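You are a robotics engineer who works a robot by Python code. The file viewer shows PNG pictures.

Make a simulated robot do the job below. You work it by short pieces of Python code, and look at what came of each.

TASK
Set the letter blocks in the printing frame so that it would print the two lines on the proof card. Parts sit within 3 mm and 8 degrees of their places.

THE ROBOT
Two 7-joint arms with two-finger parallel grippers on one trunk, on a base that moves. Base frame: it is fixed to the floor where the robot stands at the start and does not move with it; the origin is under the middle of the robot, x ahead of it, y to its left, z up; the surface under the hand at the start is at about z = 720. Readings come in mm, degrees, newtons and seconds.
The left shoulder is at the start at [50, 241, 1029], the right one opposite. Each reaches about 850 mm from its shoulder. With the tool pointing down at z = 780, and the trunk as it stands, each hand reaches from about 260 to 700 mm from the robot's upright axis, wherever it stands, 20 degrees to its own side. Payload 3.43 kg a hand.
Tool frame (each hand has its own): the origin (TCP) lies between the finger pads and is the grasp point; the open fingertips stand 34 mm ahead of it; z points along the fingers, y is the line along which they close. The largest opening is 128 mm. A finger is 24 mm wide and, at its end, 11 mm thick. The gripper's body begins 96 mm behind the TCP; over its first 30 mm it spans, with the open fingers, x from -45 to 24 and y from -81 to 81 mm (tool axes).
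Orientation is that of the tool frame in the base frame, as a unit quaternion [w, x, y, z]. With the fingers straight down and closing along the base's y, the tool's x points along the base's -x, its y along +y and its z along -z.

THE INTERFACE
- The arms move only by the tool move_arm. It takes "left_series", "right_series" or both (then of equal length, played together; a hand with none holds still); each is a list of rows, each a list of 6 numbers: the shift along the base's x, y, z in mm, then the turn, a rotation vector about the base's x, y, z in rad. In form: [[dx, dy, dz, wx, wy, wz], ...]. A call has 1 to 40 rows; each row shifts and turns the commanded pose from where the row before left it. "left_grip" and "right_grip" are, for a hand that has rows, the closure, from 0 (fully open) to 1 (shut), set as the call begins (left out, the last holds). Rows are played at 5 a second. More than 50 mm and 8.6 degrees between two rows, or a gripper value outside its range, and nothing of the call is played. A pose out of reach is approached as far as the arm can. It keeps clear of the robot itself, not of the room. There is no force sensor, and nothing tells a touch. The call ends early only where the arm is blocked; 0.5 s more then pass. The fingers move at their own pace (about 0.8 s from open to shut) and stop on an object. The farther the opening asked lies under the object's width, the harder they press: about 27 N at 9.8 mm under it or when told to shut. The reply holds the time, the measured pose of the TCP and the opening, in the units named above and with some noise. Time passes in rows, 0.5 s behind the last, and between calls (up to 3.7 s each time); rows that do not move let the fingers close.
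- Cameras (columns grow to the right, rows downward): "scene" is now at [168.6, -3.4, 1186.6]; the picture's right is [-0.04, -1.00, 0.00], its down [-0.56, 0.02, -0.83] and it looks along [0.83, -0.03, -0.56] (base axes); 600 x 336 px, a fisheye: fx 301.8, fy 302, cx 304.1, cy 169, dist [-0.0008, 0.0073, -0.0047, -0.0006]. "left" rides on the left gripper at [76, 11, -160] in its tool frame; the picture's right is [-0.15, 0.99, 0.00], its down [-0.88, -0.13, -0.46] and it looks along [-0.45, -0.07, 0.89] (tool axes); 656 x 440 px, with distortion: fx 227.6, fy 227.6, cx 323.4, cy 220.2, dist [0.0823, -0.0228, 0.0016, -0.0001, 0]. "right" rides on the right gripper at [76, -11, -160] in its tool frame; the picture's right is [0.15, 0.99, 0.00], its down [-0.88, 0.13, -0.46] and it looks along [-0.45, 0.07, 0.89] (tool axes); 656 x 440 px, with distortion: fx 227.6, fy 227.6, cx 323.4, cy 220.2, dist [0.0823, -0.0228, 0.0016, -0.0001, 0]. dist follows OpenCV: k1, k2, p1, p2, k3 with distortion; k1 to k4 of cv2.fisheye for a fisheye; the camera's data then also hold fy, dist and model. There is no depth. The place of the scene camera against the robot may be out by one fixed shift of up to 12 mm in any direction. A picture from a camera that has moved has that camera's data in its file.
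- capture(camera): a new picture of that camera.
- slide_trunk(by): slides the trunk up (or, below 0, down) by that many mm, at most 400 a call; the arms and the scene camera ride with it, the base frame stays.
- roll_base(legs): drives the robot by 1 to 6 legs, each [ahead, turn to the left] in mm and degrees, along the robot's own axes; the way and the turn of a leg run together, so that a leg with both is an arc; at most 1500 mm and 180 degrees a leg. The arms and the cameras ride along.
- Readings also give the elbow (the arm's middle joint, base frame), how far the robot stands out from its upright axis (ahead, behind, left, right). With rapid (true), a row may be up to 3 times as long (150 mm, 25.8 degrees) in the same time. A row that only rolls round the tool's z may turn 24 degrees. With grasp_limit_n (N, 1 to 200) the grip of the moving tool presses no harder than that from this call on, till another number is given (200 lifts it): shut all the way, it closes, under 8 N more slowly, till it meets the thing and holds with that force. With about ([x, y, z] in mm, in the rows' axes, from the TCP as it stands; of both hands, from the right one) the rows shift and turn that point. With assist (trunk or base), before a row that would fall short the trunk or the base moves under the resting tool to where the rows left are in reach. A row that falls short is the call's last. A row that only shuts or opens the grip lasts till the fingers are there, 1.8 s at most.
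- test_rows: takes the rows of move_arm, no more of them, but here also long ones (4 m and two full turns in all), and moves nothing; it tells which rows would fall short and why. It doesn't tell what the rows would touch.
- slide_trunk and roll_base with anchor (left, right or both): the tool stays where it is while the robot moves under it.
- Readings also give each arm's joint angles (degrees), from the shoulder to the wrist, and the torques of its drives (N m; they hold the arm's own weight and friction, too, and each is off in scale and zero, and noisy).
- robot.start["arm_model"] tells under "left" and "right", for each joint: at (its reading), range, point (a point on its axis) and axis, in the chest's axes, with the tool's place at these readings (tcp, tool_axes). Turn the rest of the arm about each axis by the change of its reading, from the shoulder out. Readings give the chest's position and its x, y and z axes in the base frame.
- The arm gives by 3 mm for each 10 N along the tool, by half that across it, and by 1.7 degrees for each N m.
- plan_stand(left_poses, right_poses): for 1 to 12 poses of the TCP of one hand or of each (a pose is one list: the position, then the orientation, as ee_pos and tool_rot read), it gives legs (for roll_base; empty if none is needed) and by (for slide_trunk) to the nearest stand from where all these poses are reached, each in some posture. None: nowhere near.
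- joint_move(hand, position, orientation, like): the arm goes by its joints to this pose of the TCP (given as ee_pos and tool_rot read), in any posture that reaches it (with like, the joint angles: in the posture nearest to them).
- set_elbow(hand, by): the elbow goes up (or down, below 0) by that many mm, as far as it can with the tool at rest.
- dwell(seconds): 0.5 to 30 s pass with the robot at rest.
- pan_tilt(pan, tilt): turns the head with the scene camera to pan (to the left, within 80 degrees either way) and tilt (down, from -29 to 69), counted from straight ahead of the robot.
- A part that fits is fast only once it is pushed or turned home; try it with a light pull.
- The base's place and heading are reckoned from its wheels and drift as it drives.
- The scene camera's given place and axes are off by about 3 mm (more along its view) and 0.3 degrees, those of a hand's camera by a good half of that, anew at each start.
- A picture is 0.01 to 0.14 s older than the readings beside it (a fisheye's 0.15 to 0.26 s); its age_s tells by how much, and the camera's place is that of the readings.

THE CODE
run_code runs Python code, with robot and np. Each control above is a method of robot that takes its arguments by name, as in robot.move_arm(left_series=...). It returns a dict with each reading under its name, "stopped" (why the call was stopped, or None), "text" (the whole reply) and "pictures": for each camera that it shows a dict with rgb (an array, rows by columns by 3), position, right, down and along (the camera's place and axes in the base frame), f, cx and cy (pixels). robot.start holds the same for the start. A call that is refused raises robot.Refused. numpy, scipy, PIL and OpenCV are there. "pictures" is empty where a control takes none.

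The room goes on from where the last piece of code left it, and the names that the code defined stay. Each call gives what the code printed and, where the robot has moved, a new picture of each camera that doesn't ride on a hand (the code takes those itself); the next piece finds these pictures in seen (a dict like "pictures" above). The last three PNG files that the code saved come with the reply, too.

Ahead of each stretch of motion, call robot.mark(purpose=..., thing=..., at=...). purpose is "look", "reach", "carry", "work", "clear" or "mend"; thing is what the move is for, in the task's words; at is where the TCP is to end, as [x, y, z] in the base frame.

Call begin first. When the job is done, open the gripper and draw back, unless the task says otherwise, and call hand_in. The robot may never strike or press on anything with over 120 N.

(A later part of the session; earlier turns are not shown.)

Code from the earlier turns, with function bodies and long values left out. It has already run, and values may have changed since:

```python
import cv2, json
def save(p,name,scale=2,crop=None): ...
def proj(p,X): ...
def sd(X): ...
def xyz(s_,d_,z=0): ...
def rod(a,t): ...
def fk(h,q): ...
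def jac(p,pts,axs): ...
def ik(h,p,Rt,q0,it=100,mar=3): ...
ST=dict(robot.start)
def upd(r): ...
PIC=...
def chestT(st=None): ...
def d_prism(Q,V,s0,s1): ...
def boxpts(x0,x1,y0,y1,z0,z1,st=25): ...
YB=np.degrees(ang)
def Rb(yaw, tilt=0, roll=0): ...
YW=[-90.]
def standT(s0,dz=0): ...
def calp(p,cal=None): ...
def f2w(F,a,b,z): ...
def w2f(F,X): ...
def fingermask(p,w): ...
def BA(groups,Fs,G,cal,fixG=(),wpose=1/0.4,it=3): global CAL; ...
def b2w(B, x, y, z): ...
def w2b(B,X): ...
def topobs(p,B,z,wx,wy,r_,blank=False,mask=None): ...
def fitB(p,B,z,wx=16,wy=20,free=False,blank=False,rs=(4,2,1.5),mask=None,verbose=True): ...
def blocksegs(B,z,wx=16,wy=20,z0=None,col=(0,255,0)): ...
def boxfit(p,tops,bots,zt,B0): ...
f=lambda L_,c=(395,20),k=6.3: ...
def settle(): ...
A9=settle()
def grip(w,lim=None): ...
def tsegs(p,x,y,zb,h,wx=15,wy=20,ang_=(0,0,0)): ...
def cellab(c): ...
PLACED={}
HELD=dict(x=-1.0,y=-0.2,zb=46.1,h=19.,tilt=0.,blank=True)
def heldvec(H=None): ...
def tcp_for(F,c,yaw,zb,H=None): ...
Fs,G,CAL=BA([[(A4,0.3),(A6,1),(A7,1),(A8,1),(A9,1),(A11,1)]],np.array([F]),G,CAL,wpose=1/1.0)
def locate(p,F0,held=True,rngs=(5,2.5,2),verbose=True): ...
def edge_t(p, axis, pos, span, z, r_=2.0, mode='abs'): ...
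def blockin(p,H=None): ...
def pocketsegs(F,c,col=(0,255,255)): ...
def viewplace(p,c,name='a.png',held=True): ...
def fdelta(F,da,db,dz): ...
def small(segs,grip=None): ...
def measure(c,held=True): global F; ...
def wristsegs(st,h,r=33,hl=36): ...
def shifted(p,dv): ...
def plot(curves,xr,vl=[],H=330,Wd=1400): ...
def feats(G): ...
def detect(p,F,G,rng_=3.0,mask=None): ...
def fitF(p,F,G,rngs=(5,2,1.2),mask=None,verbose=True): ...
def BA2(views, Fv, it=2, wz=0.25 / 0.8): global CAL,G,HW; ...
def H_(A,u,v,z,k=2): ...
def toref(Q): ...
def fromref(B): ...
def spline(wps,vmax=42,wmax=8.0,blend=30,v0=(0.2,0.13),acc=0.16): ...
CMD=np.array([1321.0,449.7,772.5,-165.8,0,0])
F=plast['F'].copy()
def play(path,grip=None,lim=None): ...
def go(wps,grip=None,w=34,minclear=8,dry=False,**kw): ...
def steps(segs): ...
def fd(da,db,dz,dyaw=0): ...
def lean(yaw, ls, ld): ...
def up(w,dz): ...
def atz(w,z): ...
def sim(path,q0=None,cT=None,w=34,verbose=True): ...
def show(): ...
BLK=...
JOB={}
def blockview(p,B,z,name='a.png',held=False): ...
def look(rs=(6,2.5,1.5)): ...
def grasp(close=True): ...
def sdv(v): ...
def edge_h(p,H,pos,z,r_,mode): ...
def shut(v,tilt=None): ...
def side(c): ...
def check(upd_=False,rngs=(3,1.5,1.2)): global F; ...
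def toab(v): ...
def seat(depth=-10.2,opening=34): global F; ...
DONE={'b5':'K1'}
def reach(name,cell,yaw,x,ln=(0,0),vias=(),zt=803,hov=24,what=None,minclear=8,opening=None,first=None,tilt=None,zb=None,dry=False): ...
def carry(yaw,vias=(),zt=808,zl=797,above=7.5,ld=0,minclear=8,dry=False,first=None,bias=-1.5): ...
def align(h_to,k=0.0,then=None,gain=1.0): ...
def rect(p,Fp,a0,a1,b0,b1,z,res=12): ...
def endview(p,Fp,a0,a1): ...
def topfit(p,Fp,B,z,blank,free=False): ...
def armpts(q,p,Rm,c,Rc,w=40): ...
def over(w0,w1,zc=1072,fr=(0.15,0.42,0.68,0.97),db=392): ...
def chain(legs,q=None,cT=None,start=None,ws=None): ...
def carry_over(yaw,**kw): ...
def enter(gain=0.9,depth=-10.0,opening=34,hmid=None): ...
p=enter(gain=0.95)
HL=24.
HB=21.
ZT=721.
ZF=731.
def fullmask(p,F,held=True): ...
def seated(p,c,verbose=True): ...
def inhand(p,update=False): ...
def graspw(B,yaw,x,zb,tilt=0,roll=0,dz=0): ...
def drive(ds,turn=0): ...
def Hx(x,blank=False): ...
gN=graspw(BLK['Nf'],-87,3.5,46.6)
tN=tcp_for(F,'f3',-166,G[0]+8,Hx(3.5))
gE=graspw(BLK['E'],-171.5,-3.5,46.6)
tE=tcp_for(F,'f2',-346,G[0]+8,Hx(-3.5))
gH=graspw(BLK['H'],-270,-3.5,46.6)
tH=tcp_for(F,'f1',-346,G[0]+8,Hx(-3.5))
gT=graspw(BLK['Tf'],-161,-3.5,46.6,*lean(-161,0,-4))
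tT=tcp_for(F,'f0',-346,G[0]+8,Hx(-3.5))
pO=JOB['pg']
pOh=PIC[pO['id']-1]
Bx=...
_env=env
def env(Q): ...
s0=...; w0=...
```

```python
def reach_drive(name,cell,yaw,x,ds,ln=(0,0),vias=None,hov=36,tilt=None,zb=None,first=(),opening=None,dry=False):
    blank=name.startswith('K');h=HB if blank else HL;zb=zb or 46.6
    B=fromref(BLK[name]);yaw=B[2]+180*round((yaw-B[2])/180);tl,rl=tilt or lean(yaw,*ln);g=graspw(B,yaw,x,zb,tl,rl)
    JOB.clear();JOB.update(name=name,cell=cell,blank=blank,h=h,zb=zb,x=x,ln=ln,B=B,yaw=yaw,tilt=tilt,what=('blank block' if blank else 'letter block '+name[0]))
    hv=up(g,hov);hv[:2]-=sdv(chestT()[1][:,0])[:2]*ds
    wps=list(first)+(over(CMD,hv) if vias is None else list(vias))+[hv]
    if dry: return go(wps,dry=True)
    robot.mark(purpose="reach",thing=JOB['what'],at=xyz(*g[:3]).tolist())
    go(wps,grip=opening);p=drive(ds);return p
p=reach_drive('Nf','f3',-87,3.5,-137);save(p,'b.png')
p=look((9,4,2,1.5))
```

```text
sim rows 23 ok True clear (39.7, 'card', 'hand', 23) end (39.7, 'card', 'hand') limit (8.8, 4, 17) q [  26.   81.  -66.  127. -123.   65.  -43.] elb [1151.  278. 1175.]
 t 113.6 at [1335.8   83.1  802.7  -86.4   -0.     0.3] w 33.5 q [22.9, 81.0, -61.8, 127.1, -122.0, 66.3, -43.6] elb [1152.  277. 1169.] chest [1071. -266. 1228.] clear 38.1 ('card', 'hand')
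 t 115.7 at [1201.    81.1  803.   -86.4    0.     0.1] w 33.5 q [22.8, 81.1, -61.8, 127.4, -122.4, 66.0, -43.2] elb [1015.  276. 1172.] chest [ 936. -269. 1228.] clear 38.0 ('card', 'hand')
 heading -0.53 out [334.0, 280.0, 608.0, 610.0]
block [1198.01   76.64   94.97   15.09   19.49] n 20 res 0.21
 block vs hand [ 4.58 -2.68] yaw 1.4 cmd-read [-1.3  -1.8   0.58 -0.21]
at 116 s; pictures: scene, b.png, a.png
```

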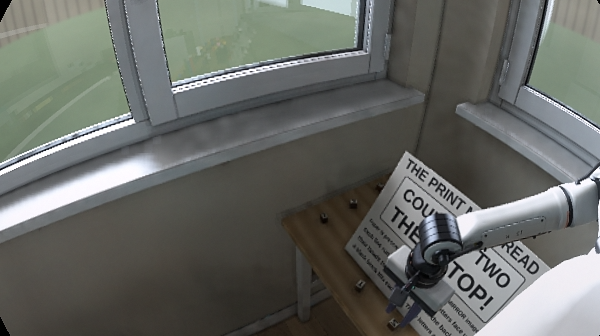

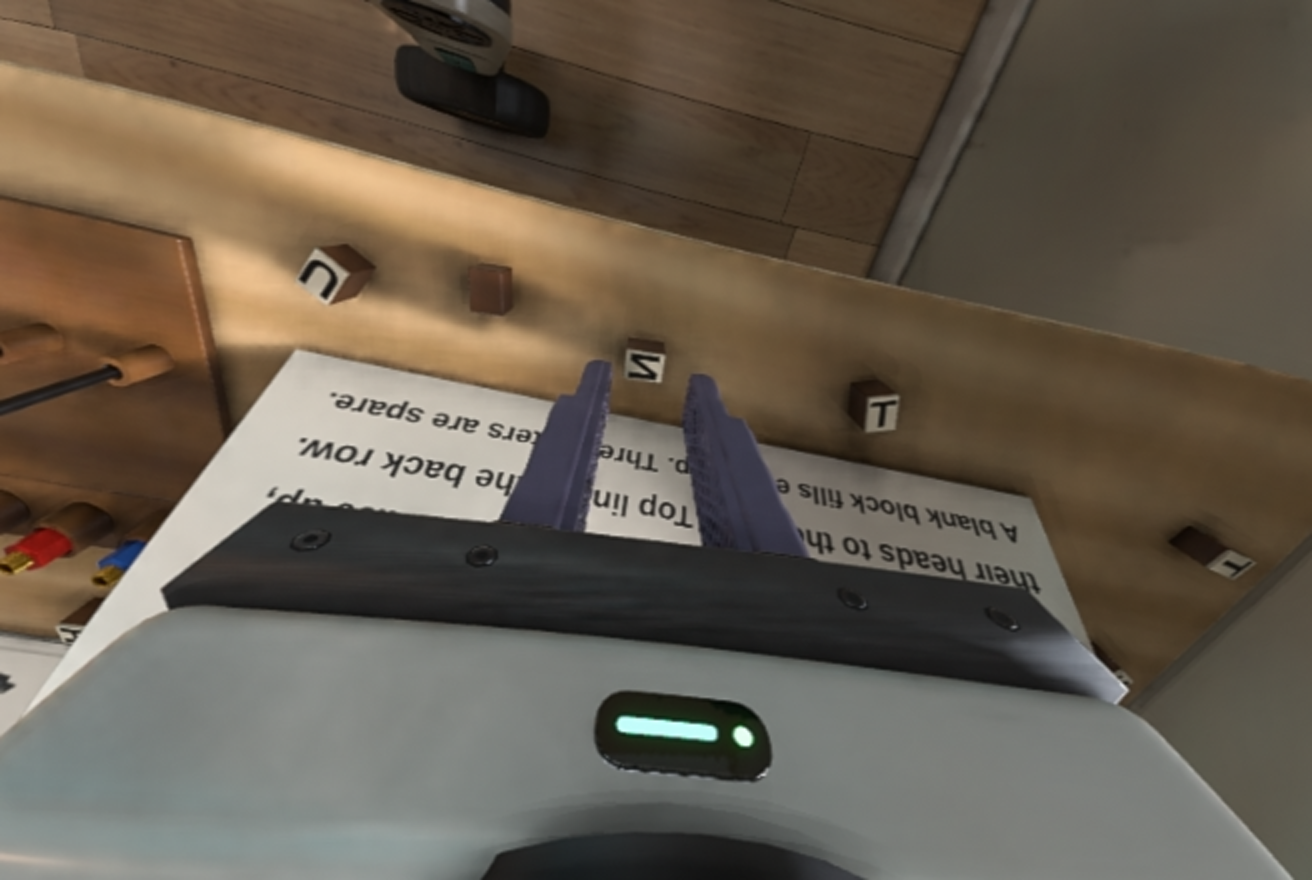

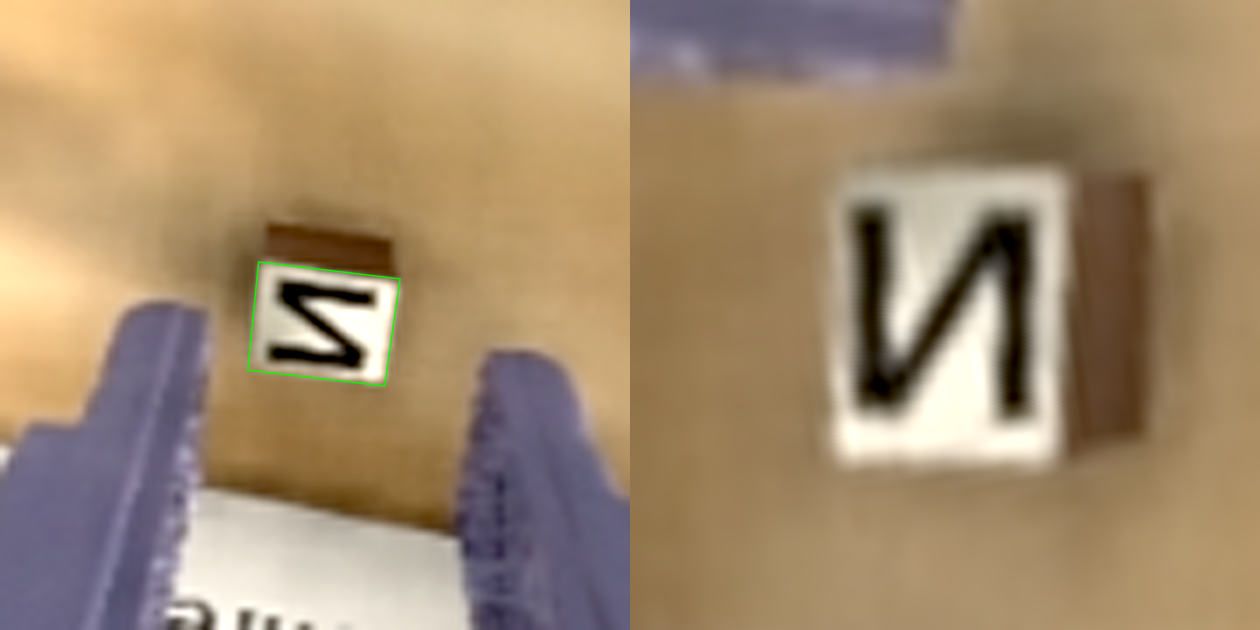

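```python
Bx=fitB(p,(1053,68,140),ZT+HL,15,20,rs=(8,4,2,1.5));BLK['U']=tuple(Bx[:3]-[1,-.6,0]);blockview(p,Bx,ZT+HL,'c.png')
if grasp():
    p=carry_over(-166)
    p=align(2.4,gain=0.85)
```

```text
block [1050.3    66.77  146.43   15.01   19.96] n 19 res 0.1
 sim rows 4 ok True clear (22.4, 'card', 'hand', 4) end (22.4, 'card', 'hand') limit (16.4, 4, 0) q [  20.   77.  -64.  123. -127.   63.  -44.] elb [1019.  271. 1150.]
 t 117.2 at [1196.5   79.4  767.3  -85.1    0.2    0.1] w 33.5 q [20.2, 77.3, -64.0, 122.7, -126.9, 63.0, -44.5] elb [1019.  270. 1147.] chest [ 936. -269. 1228.] clear 21.9 ('card', 'hand')
block [1197.27   77.1    93.44   15.14   19.37] n 20 res 0.21
 foot in tool [ 4.28  0.35 45.68]
grip t 118.6 w 19.5 None
 in hand: far top -0.70 (6) near top 0.30 (53) foot -1.80 (2) -> 0.10
 held {'x': np.float64(4.375199794527998), 'y': 0.0, 'zb': 45.68101495340293, 'h': 24.0, 'tilt': 0.005744433966680845, 'blank': False}
 sim rows 23 ok True clear (20.1, 'card', 'block', 0) end (65.6, 'sill', 'hand') limit (9.4, 4, 5) q [ 32.  73. -50.  51. -91.  68. -42.] elb [1049.  264. 1143.]
 t 123.6 at [1285.9  413.6  793.1 -166.     0.2    0.2] w 19.5 q [30.4, 72.1, -47.0, 50.5, -92.5, 68.5, -42.3] elb [1048.  263. 1139.] chest [ 936. -268. 1228.] clear 64.6 ('sill', 'hand')
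frame [1321.63  423.65   14.04] dz,tilts [ 0.32 -0.01 -0.03] (3dof [1321.61  423.6    14.03] ) n [20 36] res 0.06
 in hand: far top -0.30 (33) near top 0.20 (51) foot -0.50 (22) -> -0.35
 ERR a,b,h,yaw [-1.1  -0.2   5.84  0.08] cmd-read [ 0.64 -0.08  1.98 -0.17] tq [5.71, 10.09, 5.07, 0.17, -0.06, -0.06, 0.0]
 in hand: far top 0.10 (34) near top 0.50 (48) foot -0.10 (20) -> 0.30
 ERR a,b,h,yaw [-0.8  -0.44  3.07  0.07] cmd-read [ 0.9  -0.49  0.18 -0.2 ] tq [5.45, 9.67, 5.08, -0.48, -0.05, -0.03, -0.07]
at 124 s; pictures: scene, c.png, a.png
```

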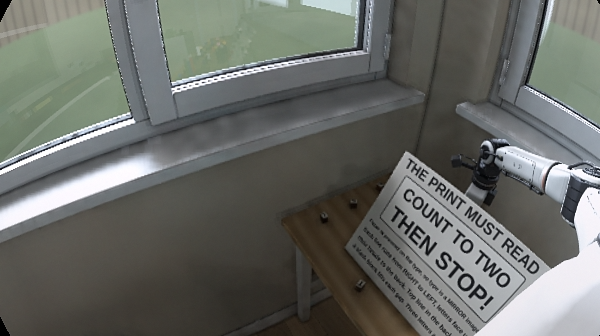

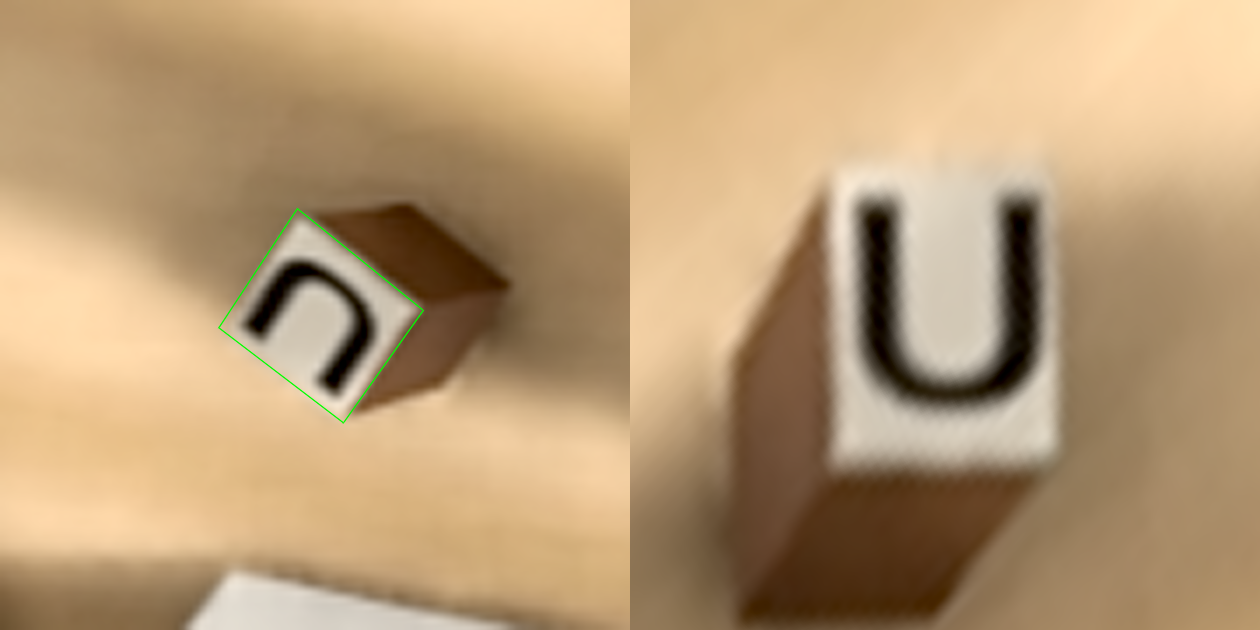

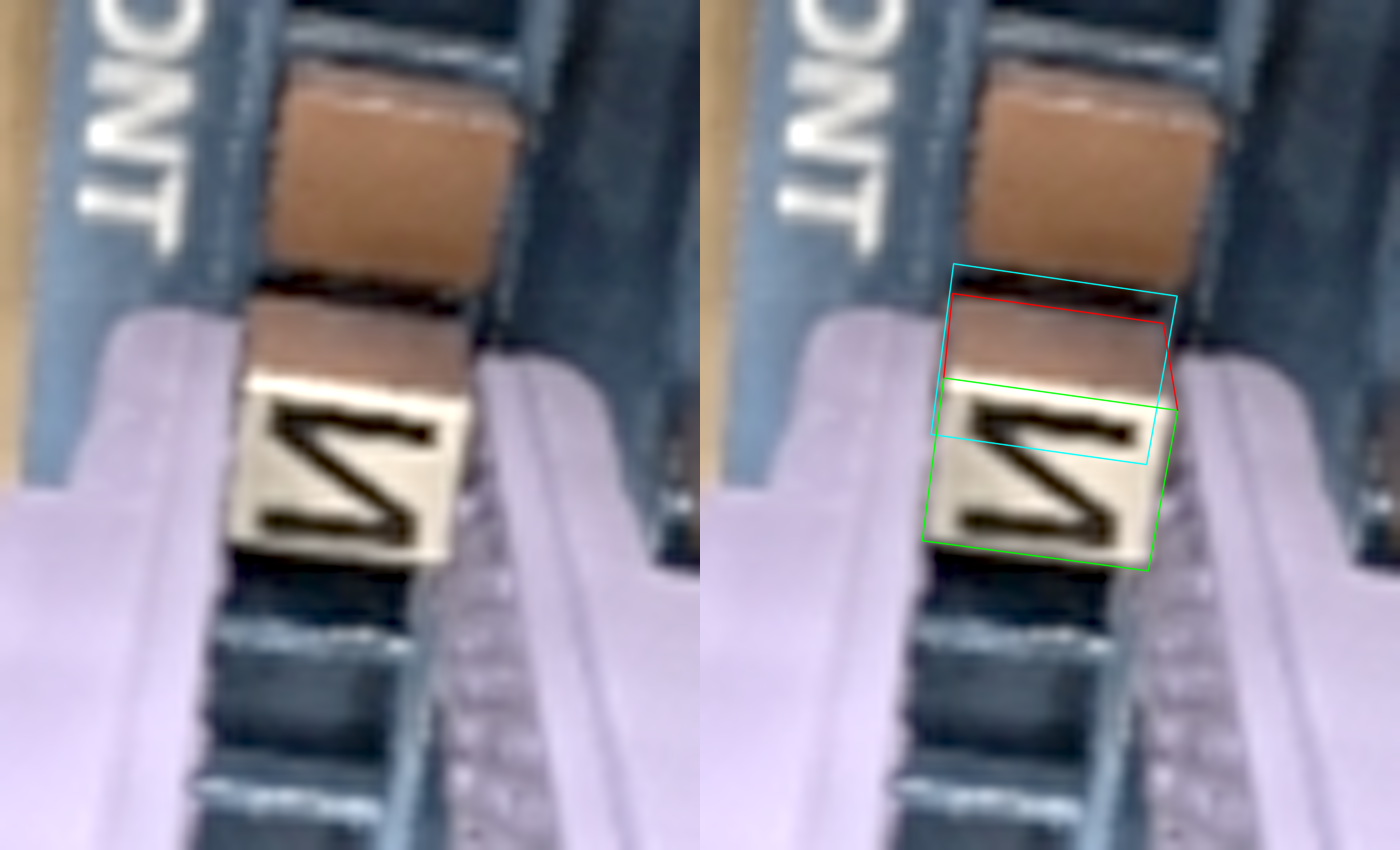

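```python
p=enter(gain=0.8,depth=-9.3)
if p is not None: p=reach('E','f2',-171.5,-3.5,zt=804,zb=46.6,hov=26)
```

```text
in hand: far top 0.10 (28) near top 0.50 (41) foot -1.00 (8) -> 0.30
 ERR a,b,h,yaw [ 0.24  0.64 -3.67  0.1 ] cmd-read [-0.94 -0.77  0.19 -0.15] tq [6.51, 9.48, 5.15, -0.26, -0.07, -0.17, -0.08]
 in hand: far top 0.10 (28) near top 0.50 (41) foot -1.00 (8) -> 0.30
 in hand: far top 0.10 (28) near top 0.40 (32) foot -1.80 (-1) -> 0.25
 ERR a,b,h,yaw [-0.3   0.08 -9.1   0.11] cmd-read [-0.06  0.7   0.81 -0.15] tq [5.58, 9.82, 4.81, 0.14, 0.11, -0.02, -0.01]
grip t 126.9 w 33.4 None
 seated f3 [-0.12 -0.13] turn 0.2
 sim rows 11 ok True clear (57.8, 'sill', 'hand', 2) end (71.3, 'sill', 'hand') limit (39.4, 2, 9) q [ 12. 107. -88.  86. -36.  25. -65.] elb [ 966.  276. 1295.]
 t 129.4 at [1038.   400.7  794.4 -171.1   -0.    -0.1] w 33.4 q [14.3, 106.6, -88.9, 86.1, -37.9, 25.4, -63.9] elb [ 962.  274. 1298.] chest [ 936. -269. 1227.] clear 69.8 ('sill', 'hand')
block [1031.75  401.15    7.51   15.     19.4 ] n 20 res 0.18
 block vs hand [-4.76 -0.11] yaw -1.2 cmd-read [-1.52 -1.25 -0.15 -0.19]
at 129 s; pictures: scene, a.png
```

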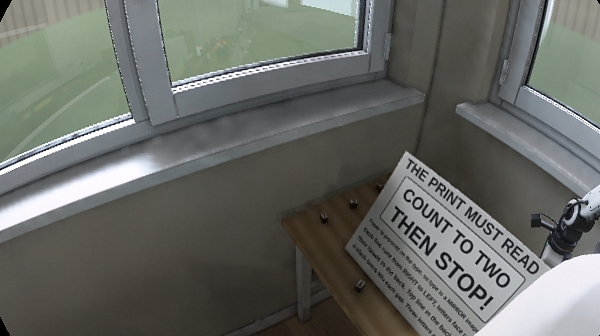

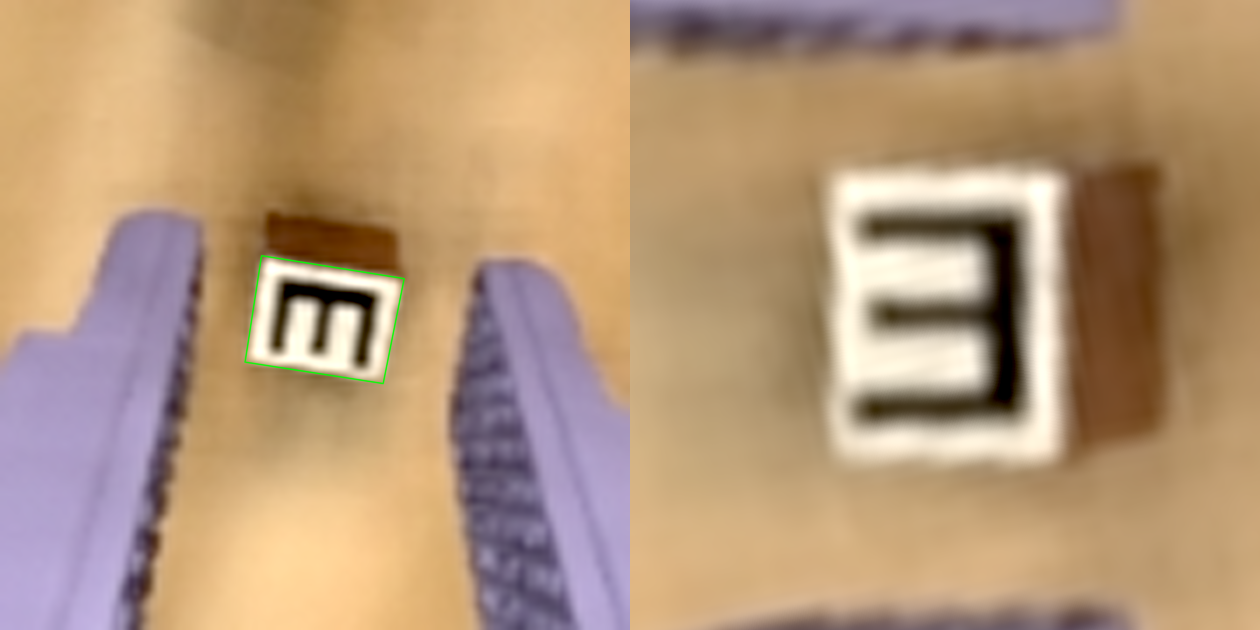

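```python
def place(yaw,gain=0.85,h1=2.6,**kw):
    p=carry(yaw,**kw);return finish(gain,h1)
def finish(gain=0.85,h1=2.6,**kw):
    p=JOB['p'];p=align(h1,gain=gain)
    if abs(p['err'][:2]).max()>1.45 and p['err'][2]>1.8: p=align(1.2,gain=0.8)
    return enter(gain=0.8,depth=-9.3,**kw)
if grasp():
    p=place(-346,zl=800,zt=812,vias=[(1190,400,812,-200),(1255,398,812,-290)])
```

```text
sim rows 4 ok True clear (71.3, 'sill', 'hand', 0) end (77.4, 'card', 'hand') limit (40.5, 2, 0) q [ 14. 102. -90.  83. -37.  24. -64.] elb [ 969.  280. 1271.]
 t 130.5 at [1035.6  399.4  766.1 -172.2    0.    -0. ] w 33.4 q [14.2, 102.0, -90.2, 82.5, -36.7, 23.8, -64.1] elb [ 969.  282. 1269.] chest [ 936. -269. 1227.] clear 73.5 ('card', 'hand')
block [1029.75  401.15    7.96   15.03   19.41] n 20 res 0.16
 foot in tool [-4.06  0.66 45.96]
grip t 132.1 w 19.5 None
 in hand: far top 0.40 (41) near top 0.50 (54) foot -1.80 (2) -> 0.45
 held {'x': np.float64(-3.6116585884834196), 'y': 0.0, 'zb': 45.95828097777221, 'h': 24.0, 'tilt': 0.049810630160634695, 'blank': False}
 sim rows 27 ok True clear (25.3, 'sill', 'hand', 18) end (60.8, 'sill', 'hand') limit (33.3, 7, 26) q [ 19.  73. -35.  54. -94.  69. 138.] elb [1029.  267. 1139.]
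 t 137.9 at [1267.6  413.6  793.5 -345.7    0.    -0.3] w 19.5 q [19.7, 73.1, -35.0, 53.7, -94.6, 69.3, 137.6] elb [1029.  269. 1135.] chest [ 936. -269. 1227.] clear 60.7 ('sill', 'hand')
frame [1321.9   425.01   14.07] dz,tilts [-0.57 -0.08  0.04] (3dof [1321.99  425.09   14.02] ) n [22 26] res 0.06
 in hand: far top -0.20 (29) near top -0.20 (31) foot -0.40 (13) -> -0.37
 ERR a,b,h,yaw [ 3.93 -2.63  7.1   0.24] cmd-read [-2.73 -0.4  -0.17 -0.32] tq [5.31, 10.95, 5.14, 0.48, -0.11, 0.04, -0.01]
 in hand: far top -0.10 (52) near top 0.30 (31) foot 0.00 (15) -> 0.10
 ERR a,b,h,yaw [ 0.29 -0.53  3.4   0.3 ] cmd-read [-1.88 -1.46 -0.4  -0.48] tq [4.81, 10.74, 5.36, 0.22, -0.01, -0.03, -0.03]
 in hand: far top 0.10 (56) near top -0.20 (30) foot 1.10 (25) -> -0.05
 ERR a,b,h,yaw [ 0.78  0.24 -5.28  0.33] cmd-read [-2.67 -1.24  1.75 -0.4 ] tq [4.86, 10.91, 5.23, 0.33, 0.02, -0.03, -0.03]
 in hand: far top 0.10 (56) near top -0.20 (30) foot 1.10 (25) -> -0.05
 in hand: far top 0.10 (54) near top -0.20 (32) foot -1.30 (23) -> -0.05
 ERR a,b,h,yaw [-0.12  0.43 -9.14  0.32] cmd-read [-1.78 -0.04  1.12 -0.37] tq [5.31, 10.84, 5.01, 0.27, -0.09, -0.02, -0.03]
grip t 141.2 w 33.4 None
 seated f2 [-0.33  0.71] turn 0.9
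at 141 s; pictures: scene, a.png
```

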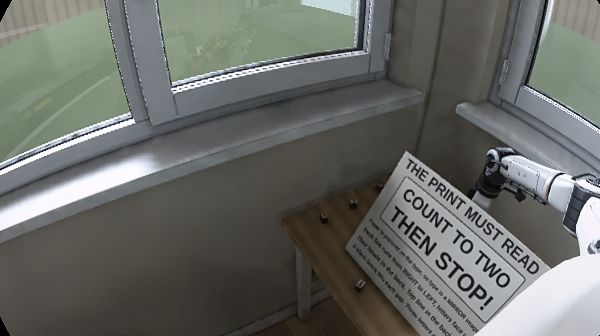

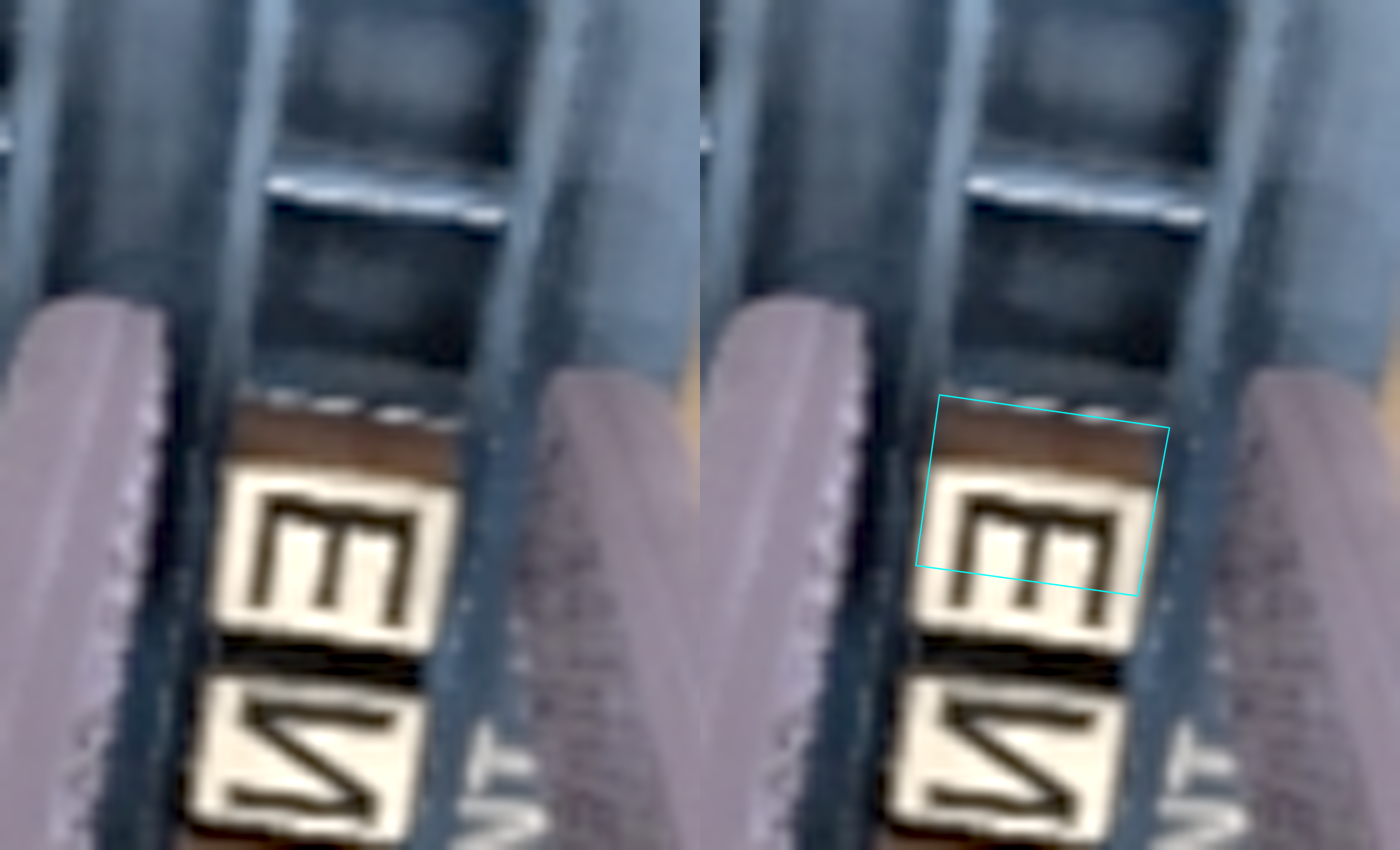

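```python
def carry(yaw,vias=(),zt=812,zl=800,above=7.5,ld=0,minclear=8,dry=False,first=None,bias=-1.0,sb=2.3,rngs=(6,2,1.2)):
    J=JOB;c=J['cell'];yaw=F[2]+180*round((yaw-F[2])/180);J['pyaw']=yaw
    if not J['blank'] and J['name'][0] not in 'OHN': assert abs(((yaw-F[2]-180)-(J['yaw']-J['B'][2])+180)%360-180)<10,'letter would be upside down'
    if side(c): assert side(c)*HELD['x']*np.cos(np.radians(yaw-F[2]-180))<0,'offset on wrong side'
    a,b=cellab(c);rl=lean(yaw,0,ld)[1];Rm=Rb(yaw,-HELD['tilt'],rl)
    tg=np.r_[sd(f2w(F,a+sb*side(c),b+bias,G[0]+above)-Rm@heldvec()),yaw,-HELD['tilt'],rl]
    if not dry: robot.mark(purpose="carry",thing=J['what']+" into its pocket in the printing frame",at=xyz(*up(tg,-9-above)[:3]).tolist())
    wps=([atz(CMD,zl)] if first is None else list(first))+list(vias)+([atz(tg,zt)] if zt>tg[2]+2 else [])+[tg]
    go(wps,w=20,minclear=minclear,dry=dry,blend=25)
    if dry: return
    return check(True,rngs)
Bx=fitB(A9,(880,327,90),ZT+HL,15,20,rs=(8,4,2,1.5));BLK['H']=tuple(Bx[:3])
p=reach('H','f1',-270,-3.5,zt=804,zb=46.6,hov=26,vias=[(1050,385,804,-305)])
```

```text
block [880.06 325.67  91.92  15.05  21.45] n 19 res 0.24
 sim rows 15 ok True clear (28.6, 'clutch', 'hand', 11) end (30.9, 'clutch', 'hand') limit (15.0, 3, 15) q [  47.  121. -132.  101.  -39.   13.   16.] elb [ 865.  245. 1318.]
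 t 144.7 at [ 878.8  328.1  793.2 -268.1   -0.1    0.1] w 33.4 q [47.4, 121.1, -132.4, 100.3, -40.0, 13.6, 16.0] elb [ 865.  246. 1319.] chest [ 936. -269. 1228.] clear 31.4 ('clutch', 'hand')
block [880.64 328.54  90.14  15.06  19.37] n 20 res 0.17
 block vs hand [-1.43 -1.95] yaw -1.8 cmd-read [-0.06 -0.96  0.52  0.08]
at 145 s; pictures: scene, a.png
```

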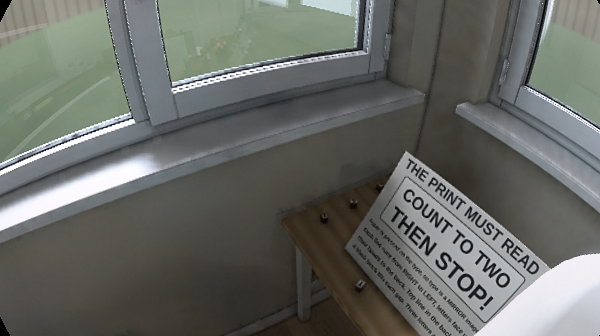

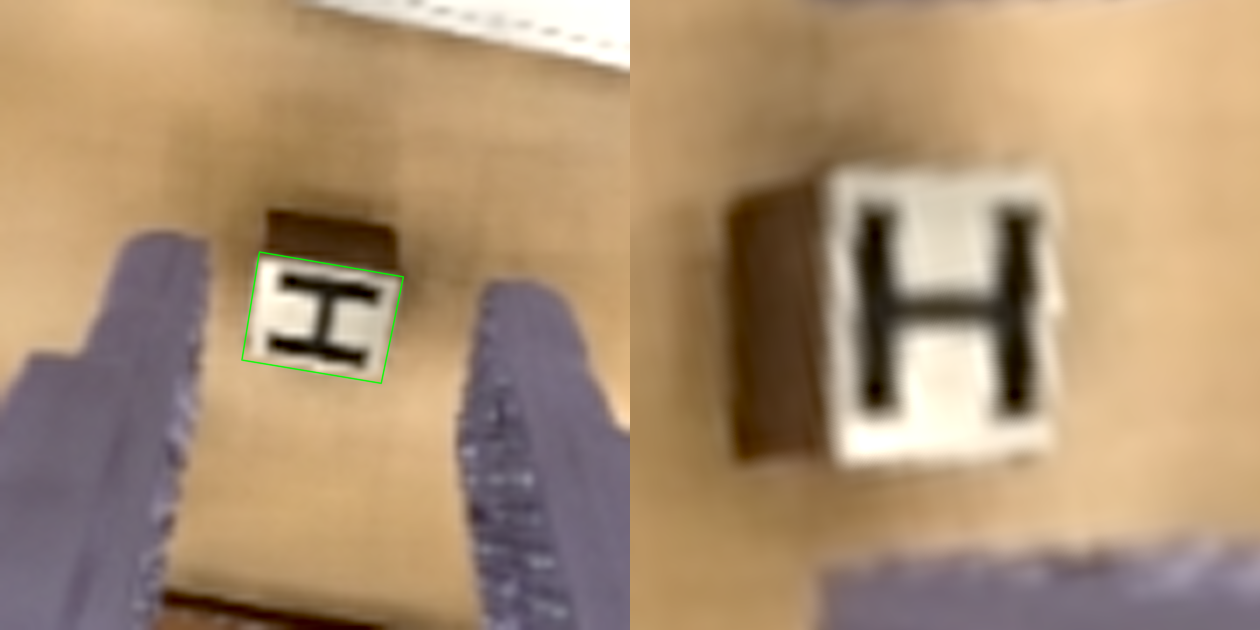

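```python
if grasp():
    p=place(-346,vias=[(1050,390,804,-285)])
```

```text
sim rows 4 ok True clear (17.0, 'clutch', 'hand', 4) end (17.0, 'clutch', 'hand') limit (9.0, 3, 4) q [  52.  117. -138.   97.  -38.   12.   17.] elb [ 870.  254. 1294.]
 t 145.7 at [ 881.9  332.8  767.1 -269.7   -0.1    0.2] w 33.4 q [52.9, 117.0, -138.2, 96.4, -37.6, 12.3, 16.3] elb [ 866.  252. 1293.] chest [ 935. -269. 1228.] clear 15.5 ('clutch', 'hand')
block [881.45 327.7   91.02  15.03  19.19] n 20 res 0.14
 foot in tool [-4.46  1.19 45.71]
grip t 147.1 w 19.7 None
 in hand: far top -0.80 (13) near top -0.40 (31) foot -1.80 (0) -> -0.60
 held {'x': np.float64(-5.058746639618518), 'y': 0.0, 'zb': 45.708730204240375, 'h': 24.0, 'tilt': 0.10906304465005662, 'blank': False}
 sim rows 17 ok True clear (12.3, 'clutch', 'block', 0) end (54.7, 'sill', 'hand') limit (9.0, 3, 0) q [ 14.  78. -37.  57. -87.  64. 137.] elb [1015.  274. 1157.]
 t 151.0 at [1241.1  420.1  792.9 -345.5    0.     0.1] w 19.7 q [13.7, 78.8, -38.0, 58.0, -86.8, 63.9, 137.3] elb [1014.  275. 1161.] chest [ 937. -270. 1228.] clear 56.5 ('sill', 'hand')
frame [1322.28  424.47   14.04] dz,tilts [ 0.18 -0.03  0.01] (3dof [1322.23  424.44   14.05] ) n [ 7 16] res 0.07
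 in hand: far top -0.30 (49) near top 0.30 (39) foot -0.40 (14) -> -0.27
 ERR a,b,h,yaw [-1.69 -3.17  6.8   0.42] cmd-read [-1.42  2.03  0.87 -0.41] tq [4.14, 11.57, 5.2, -0.69, -0.11, -0.04, 0.0]
 in hand: far top -0.20 (52) near top 0.50 (37) foot 0.10 (16) -> 0.15
 ERR a,b,h,yaw [ 0.16  0.25  2.97 -0.06] cmd-read [-0.68  1.4  -0.38 -0.34] tq [4.23, 11.62, 5.23, -0.53, -0.1, -0.02, -0.01]
 in hand: far top 0.20 (54) near top 0.50 (32) foot 0.30 (19) -> 0.35
 ERR a,b,h,yaw [-0.2   0.53 -4.75  0.05] cmd-read [-1.71  0.73  1.42 -0.26] tq [5.32, 11.46, 5.41, -1.54, -0.33, -0.24, 0.01]
 in hand: far top 0.20 (54) near top 0.50 (32) foot 0.30 (19) -> 0.35
 in hand: far top 0.20 (53) near top 0.50 (33) foot 0.00 (22) -> 0.35
 ERR a,b,h,yaw [ 0.8   0.48 -8.1   0.06] cmd-read [-1.37  0.31 -0.43 -0.37] tq [4.21, 11.08, 4.93, -0.48, -0.13, -0.19, 0.0]
grip t 154.6 w 33.3 None
 seated f1 [0.81 0.7 ] turn -0.8
at 155 s; pictures: scene, a.png
```

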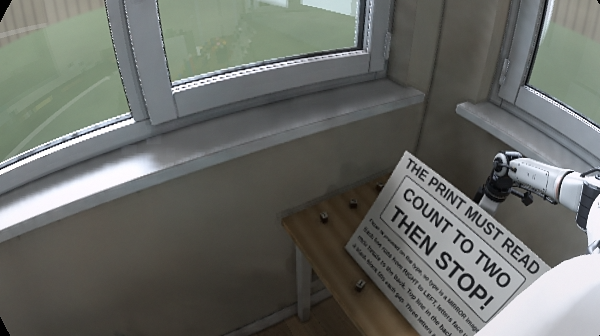

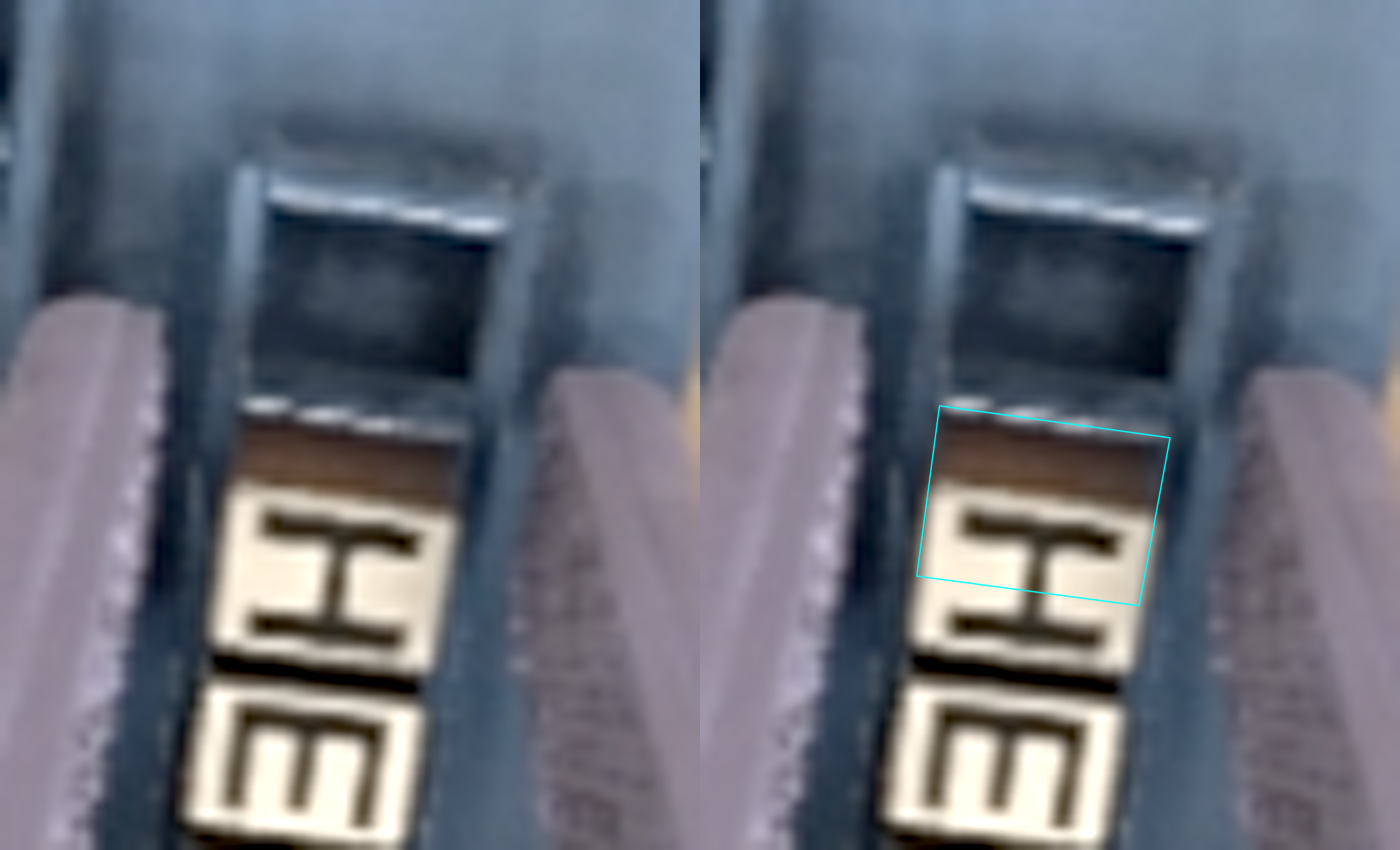

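```python
Bx=fitB(PIC[[i for i,x in enumerate(PIC) if x.get('cur') is not None and abs(x['cur'][0]-1201)<3 and x['cur'][1]<100][0]],BLK['Tf'],ZT+HL,15,20,rs=(3,2));BLK['Tf']=tuple(Bx[:3]-[0,-1,0])
gT=graspw(fromref(BLK['Tf']),-161,-3.5,46.6,*lean(-161,0,-2))
for zc,fr in [(1072,(0.15,0.42,0.68,0.97)),(1060,(0.15,0.42,0.68,0.97))]:
    v=over(CMD,up(gT,28),zc,fr);v[1][0]-=20;v[2][0]-=50;print(np.array(v))
    reach('Tf','f0',-161,-3.5,ln=(0,-2),first=[],vias=v,zt=0,zb=46.6,hov=28,dry=True)
```

```text
block [1323.49   76.66   18.74   15.01   19.96] n 20 res 0.07
[[1256.62  391.28  880.   -318.56   -0.19   -0.28]
 [1258.55  369.28 1084.   -268.51   -0.34   -0.79]
 [1249.66  184.28 1084.   -220.32   -0.48   -1.29]
 [1323.21   80.76  860.   -166.56   -0.64   -1.83]]
 sim rows 28 ok True clear (11.6, 'card', 'upper', 28) end (11.6, 'card', 'upper') limit (11.4, 6, 20) q [  21.   54.  -38.  105. -127.   89.   14.] elb [1066.  215. 1053.]
every row is in reach
[[1256.62  391.28  880.   -318.56   -0.19   -0.28]
 [1258.55  369.28 1072.   -268.51   -0.34   -0.79]
 [1249.66  184.28 1072.   -220.32   -0.48   -1.29]
 [1323.21   80.76  860.   -166.56   -0.64   -1.83]]
 sim rows 28 ok True clear (12.4, 'card', 'upper', 28) end (12.4, 'card', 'upper') limit (13.3, 6, 21) q [  21.   54.  -38.  105. -127.   89.   15.] elb [1067.  216. 1055.]
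every row is in reach
at 155 s; pictures: scene
```

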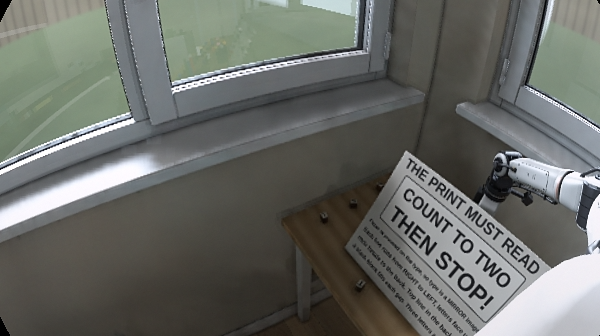

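```python
def elbow_up(q,by,cT=None,w=None):
    c,Rc=cT or chestT();q=np.array(q,float);p0,R0_,pts,axs=fk('right',q);z0=pts[3][2]
    for k in range(200):
        p,Rm,pts,axs=fk('right',q)
        if (pts[3][2]-z0-by)*np.sign(by)>0: break
        n=np.linalg.svd(jac(p,pts,axs))[2][-1];dz=fk('right',q+n*0.1)[2][3][2]-pts[3][2]
        if abs(dz)<0.003: break
        q,_=ik('right',p0,R0_,q+n*np.sign(dz*by)*1.5,10,mar=0)
    return q
v=over(CMD,up(gT,28),1066);v[1][0]-=20;v[2][0]-=50
for by in (0,40,70):
    q=elbow_up(ST['right_joint angles'],by) if by else np.array(ST['right_joint angles']);print(by,q.round())
    chain([v+[gT],[atz(gT,800)]+over(tT,gT)[::-1]+[atz(tT,812),tT]],q=q,ws=(34,20))
```

```text
0 [ 16.  75. -38.  53. -89.  64. 136.]
 sim rows 29 ok True clear (8.4, 'card', 'upper', 29) end (8.4, 'card', 'upper') limit (12.4, 6, 21) q [  20.   52.  -40.  101. -129.   85.   13.] elb [1065.  210. 1045.]
 sim rows 29 ok True clear (8.4, 'card', 'upper', 0) end (49.2, 'sill', 'hand') limit (0.0, 6, 9) q [ 18.  81. -47.  57. -81.  61. 135.] elb [1013.  276. 1174.]
40 [  60.   79. -102.   53.  -67.   54.  133.]
 sim rows 29 ok True clear (12.8, 'card', 'hand', 29) end (12.8, 'card', 'hand') limit (8.6, 6, 15) q [  62.   62.  -96.  101. -112.   64.   26.] elb [1125.  237. 1148.]
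 sim rows 29 ok True clear (18.5, 'card', 'hand', 0) end (49.2, 'sill', 'hand') limit (7.2, 6, 14) q [  64.   83. -105.   57.  -68.   55.  133.] elb [1030.  277. 1198.]
70 [  89.   74. -148.   53.  -46.   47.  127.]
 sim rows 29 ok True clear (12.8, 'card', 'hand', 29) end (12.8, 'card', 'hand') limit (0.0, 3, 0) q [  91.   54. -137.  101. -102.   47.   33.] elb [1176.  216. 1217.]
 sim rows 29 ok True clear (18.5, 'card', 'hand', 0) end (49.2, 'sill', 'hand') limit (0.0, 3, 24) q [  95.   80. -147.   58.  -55.   49.  130.] elb [1050.  275. 1217.]
at 155 s; pictures: none, as the robot has not moved
```

```python
robot.mark(purpose="reach",thing="letter block T",at=xyz(*gT[:3]).tolist())
c0=settle()['cur'];r=upd(robot.set_elbow(hand='right',by=30));show();p=settle();print(p['cur']-c0,CMD-p['cur'])
F=locate(p,F,True,rngs=(4,2,1.2));seated(p,'f1')
p=reach('Tf','f0',-161,-3.5,ln=(0,-2),first=[],vias=v,zt=0,zb=46.6,hov=28,opening=30)
```

```text
t 155.8 at [1245.1  423.3  776.8 -346.1    0.     0.1] w 33.3 q [38.8, 78.5, -73.1, 53.1, -76.0, 57.8, 134.5] elb [1034.  272. 1166.] chest [ 935. -270. 1227.] clear 60.1 ('sill', 'hand')
[ 0.11 -0.19  0.11  0.03 -0.01  0.01] [-1.63  0.68  1.33 -0.41  0.08 -0.06]
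frame [1321.16  424.48   14.05] dz,tilts [ 0.08 -0.01 -0.  ] (3dof [1321.13  424.45   14.07] ) n [ 6 10] res 0.04
 seated f1 [0.78 0.76] turn -0.8
 sim rows 28 ok True clear (26.9, 'card', 'hand', 28) end (26.9, 'card', 'hand') limit (11.7, 6, 13) q [  43.   63.  -69.  105. -117.   77.   22.] elb [1095.  240. 1116.]
 t 161.8 at [1326.5   74.5  795.3 -160.9   -0.7   -1.9] w 29.4 q [44.3, 62.3, -70.0, 103.9, -116.6, 75.9, 22.2] elb [1098.  242. 1122.] chest [ 935. -269. 1230.] clear 23.6 ('card', 'hand')
block [1322.24   76.92   18.51   15.     19.95] n 20 res 0.13
 block vs hand [-3.62  0.2 ] yaw -0.5 cmd-read [-0.38 -1.86  1.04 -0.15]
at 162 s; pictures: scene, a.png
```

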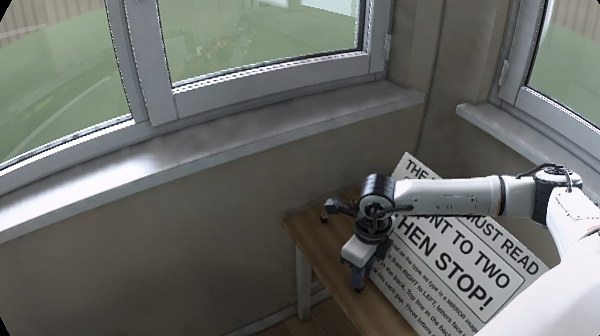

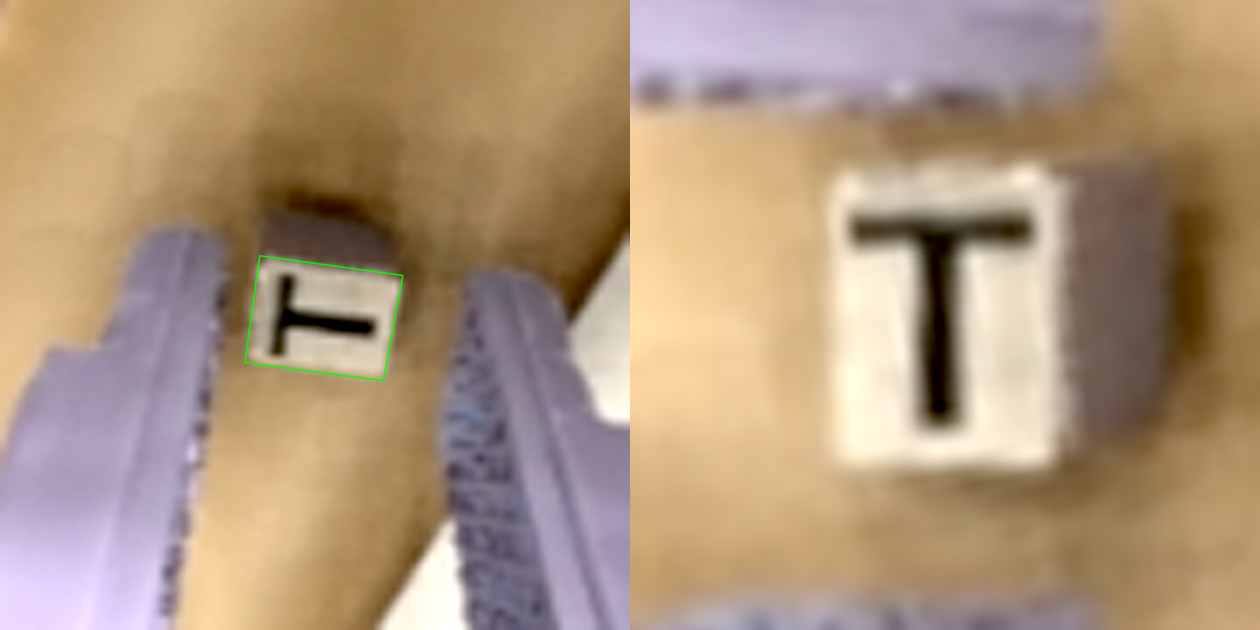

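```python
if grasp():
    v=over(tcp_for(F,'f0',-346,G[0]+8),CMD,1076);v[1][0]-=10;v[2][0]-=40
    p=carry(-346,vias=v[::-1]);save(p,'b.png')
```

```text
sim rows 4 ok True clear (13.5, 'card', 'hand', 4) end (13.5, 'card', 'hand') limit (39.2, 6, 0) q [  42.   60.  -71.  100. -119.   73.   22.] elb [1099.  234. 1108.]
 t 163.0 at [1326.3   72.4  765.6 -161.4   -0.6   -1.8] w 29.4 q [44.1, 60.5, -73.5, 100.4, -118.0, 72.0, 22.6] elb [1103.  235. 1109.] chest [ 935. -269. 1227.] clear 11.5 ('card', 'hand')
block [1322.59   76.22   17.15   15.05   19.39] n 20 res 0.19
 foot in tool [-2.73 -0.66 44.35]
grip t 164.1 w 19.6 None
 in hand: far top 0.00 (4) near top 0.30 (8) foot -0.30 (3) -> 0.00
 held {'x': -2.7266728309010877, 'y': 0.0, 'zb': 44.352821407678455, 'h': 24.0, 'tilt': 0.7882523273238661, 'blank': False}
 sim rows 29 ok True clear (19.2, 'card', 'hand', 0) end (50.4, 'sill', 'hand') limit (8.5, 6, 12) q [ 43.  84. -81.  58. -72.  55. 134.] elb [1019.  279. 1190.]
 t 170.3 at [1227.2  428.5  790.5 -345.8   -0.4    0.2] w 19.6 q [36.5, 83.3, -72.9, 58.2, -73.7, 56.1, 134.4] elb [1021.  278. 1188.] chest [ 935. -269. 1227.] clear 49.5 ('sill', 'hand')
frame [1320.43  424.2    14.29] dz,tilts [ 0.31 -0.02 -0.02] (3dof [1320.28  424.09   14.34] ) n [ 3 10] res 0.06
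 in hand: far top -0.50 (45) near top 0.30 (32) foot -0.10 (21) -> -0.17
 ERR a,b,h,yaw [-0.21  0.27  5.37 -0.2 ] cmd-read [-1.65 -0.67  2.42 -0.04] tq [4.07, 9.66, 4.87, -2.15, -0.13, -0.05, -0.01]
at 170 s; pictures: scene, a.png, b.png
```

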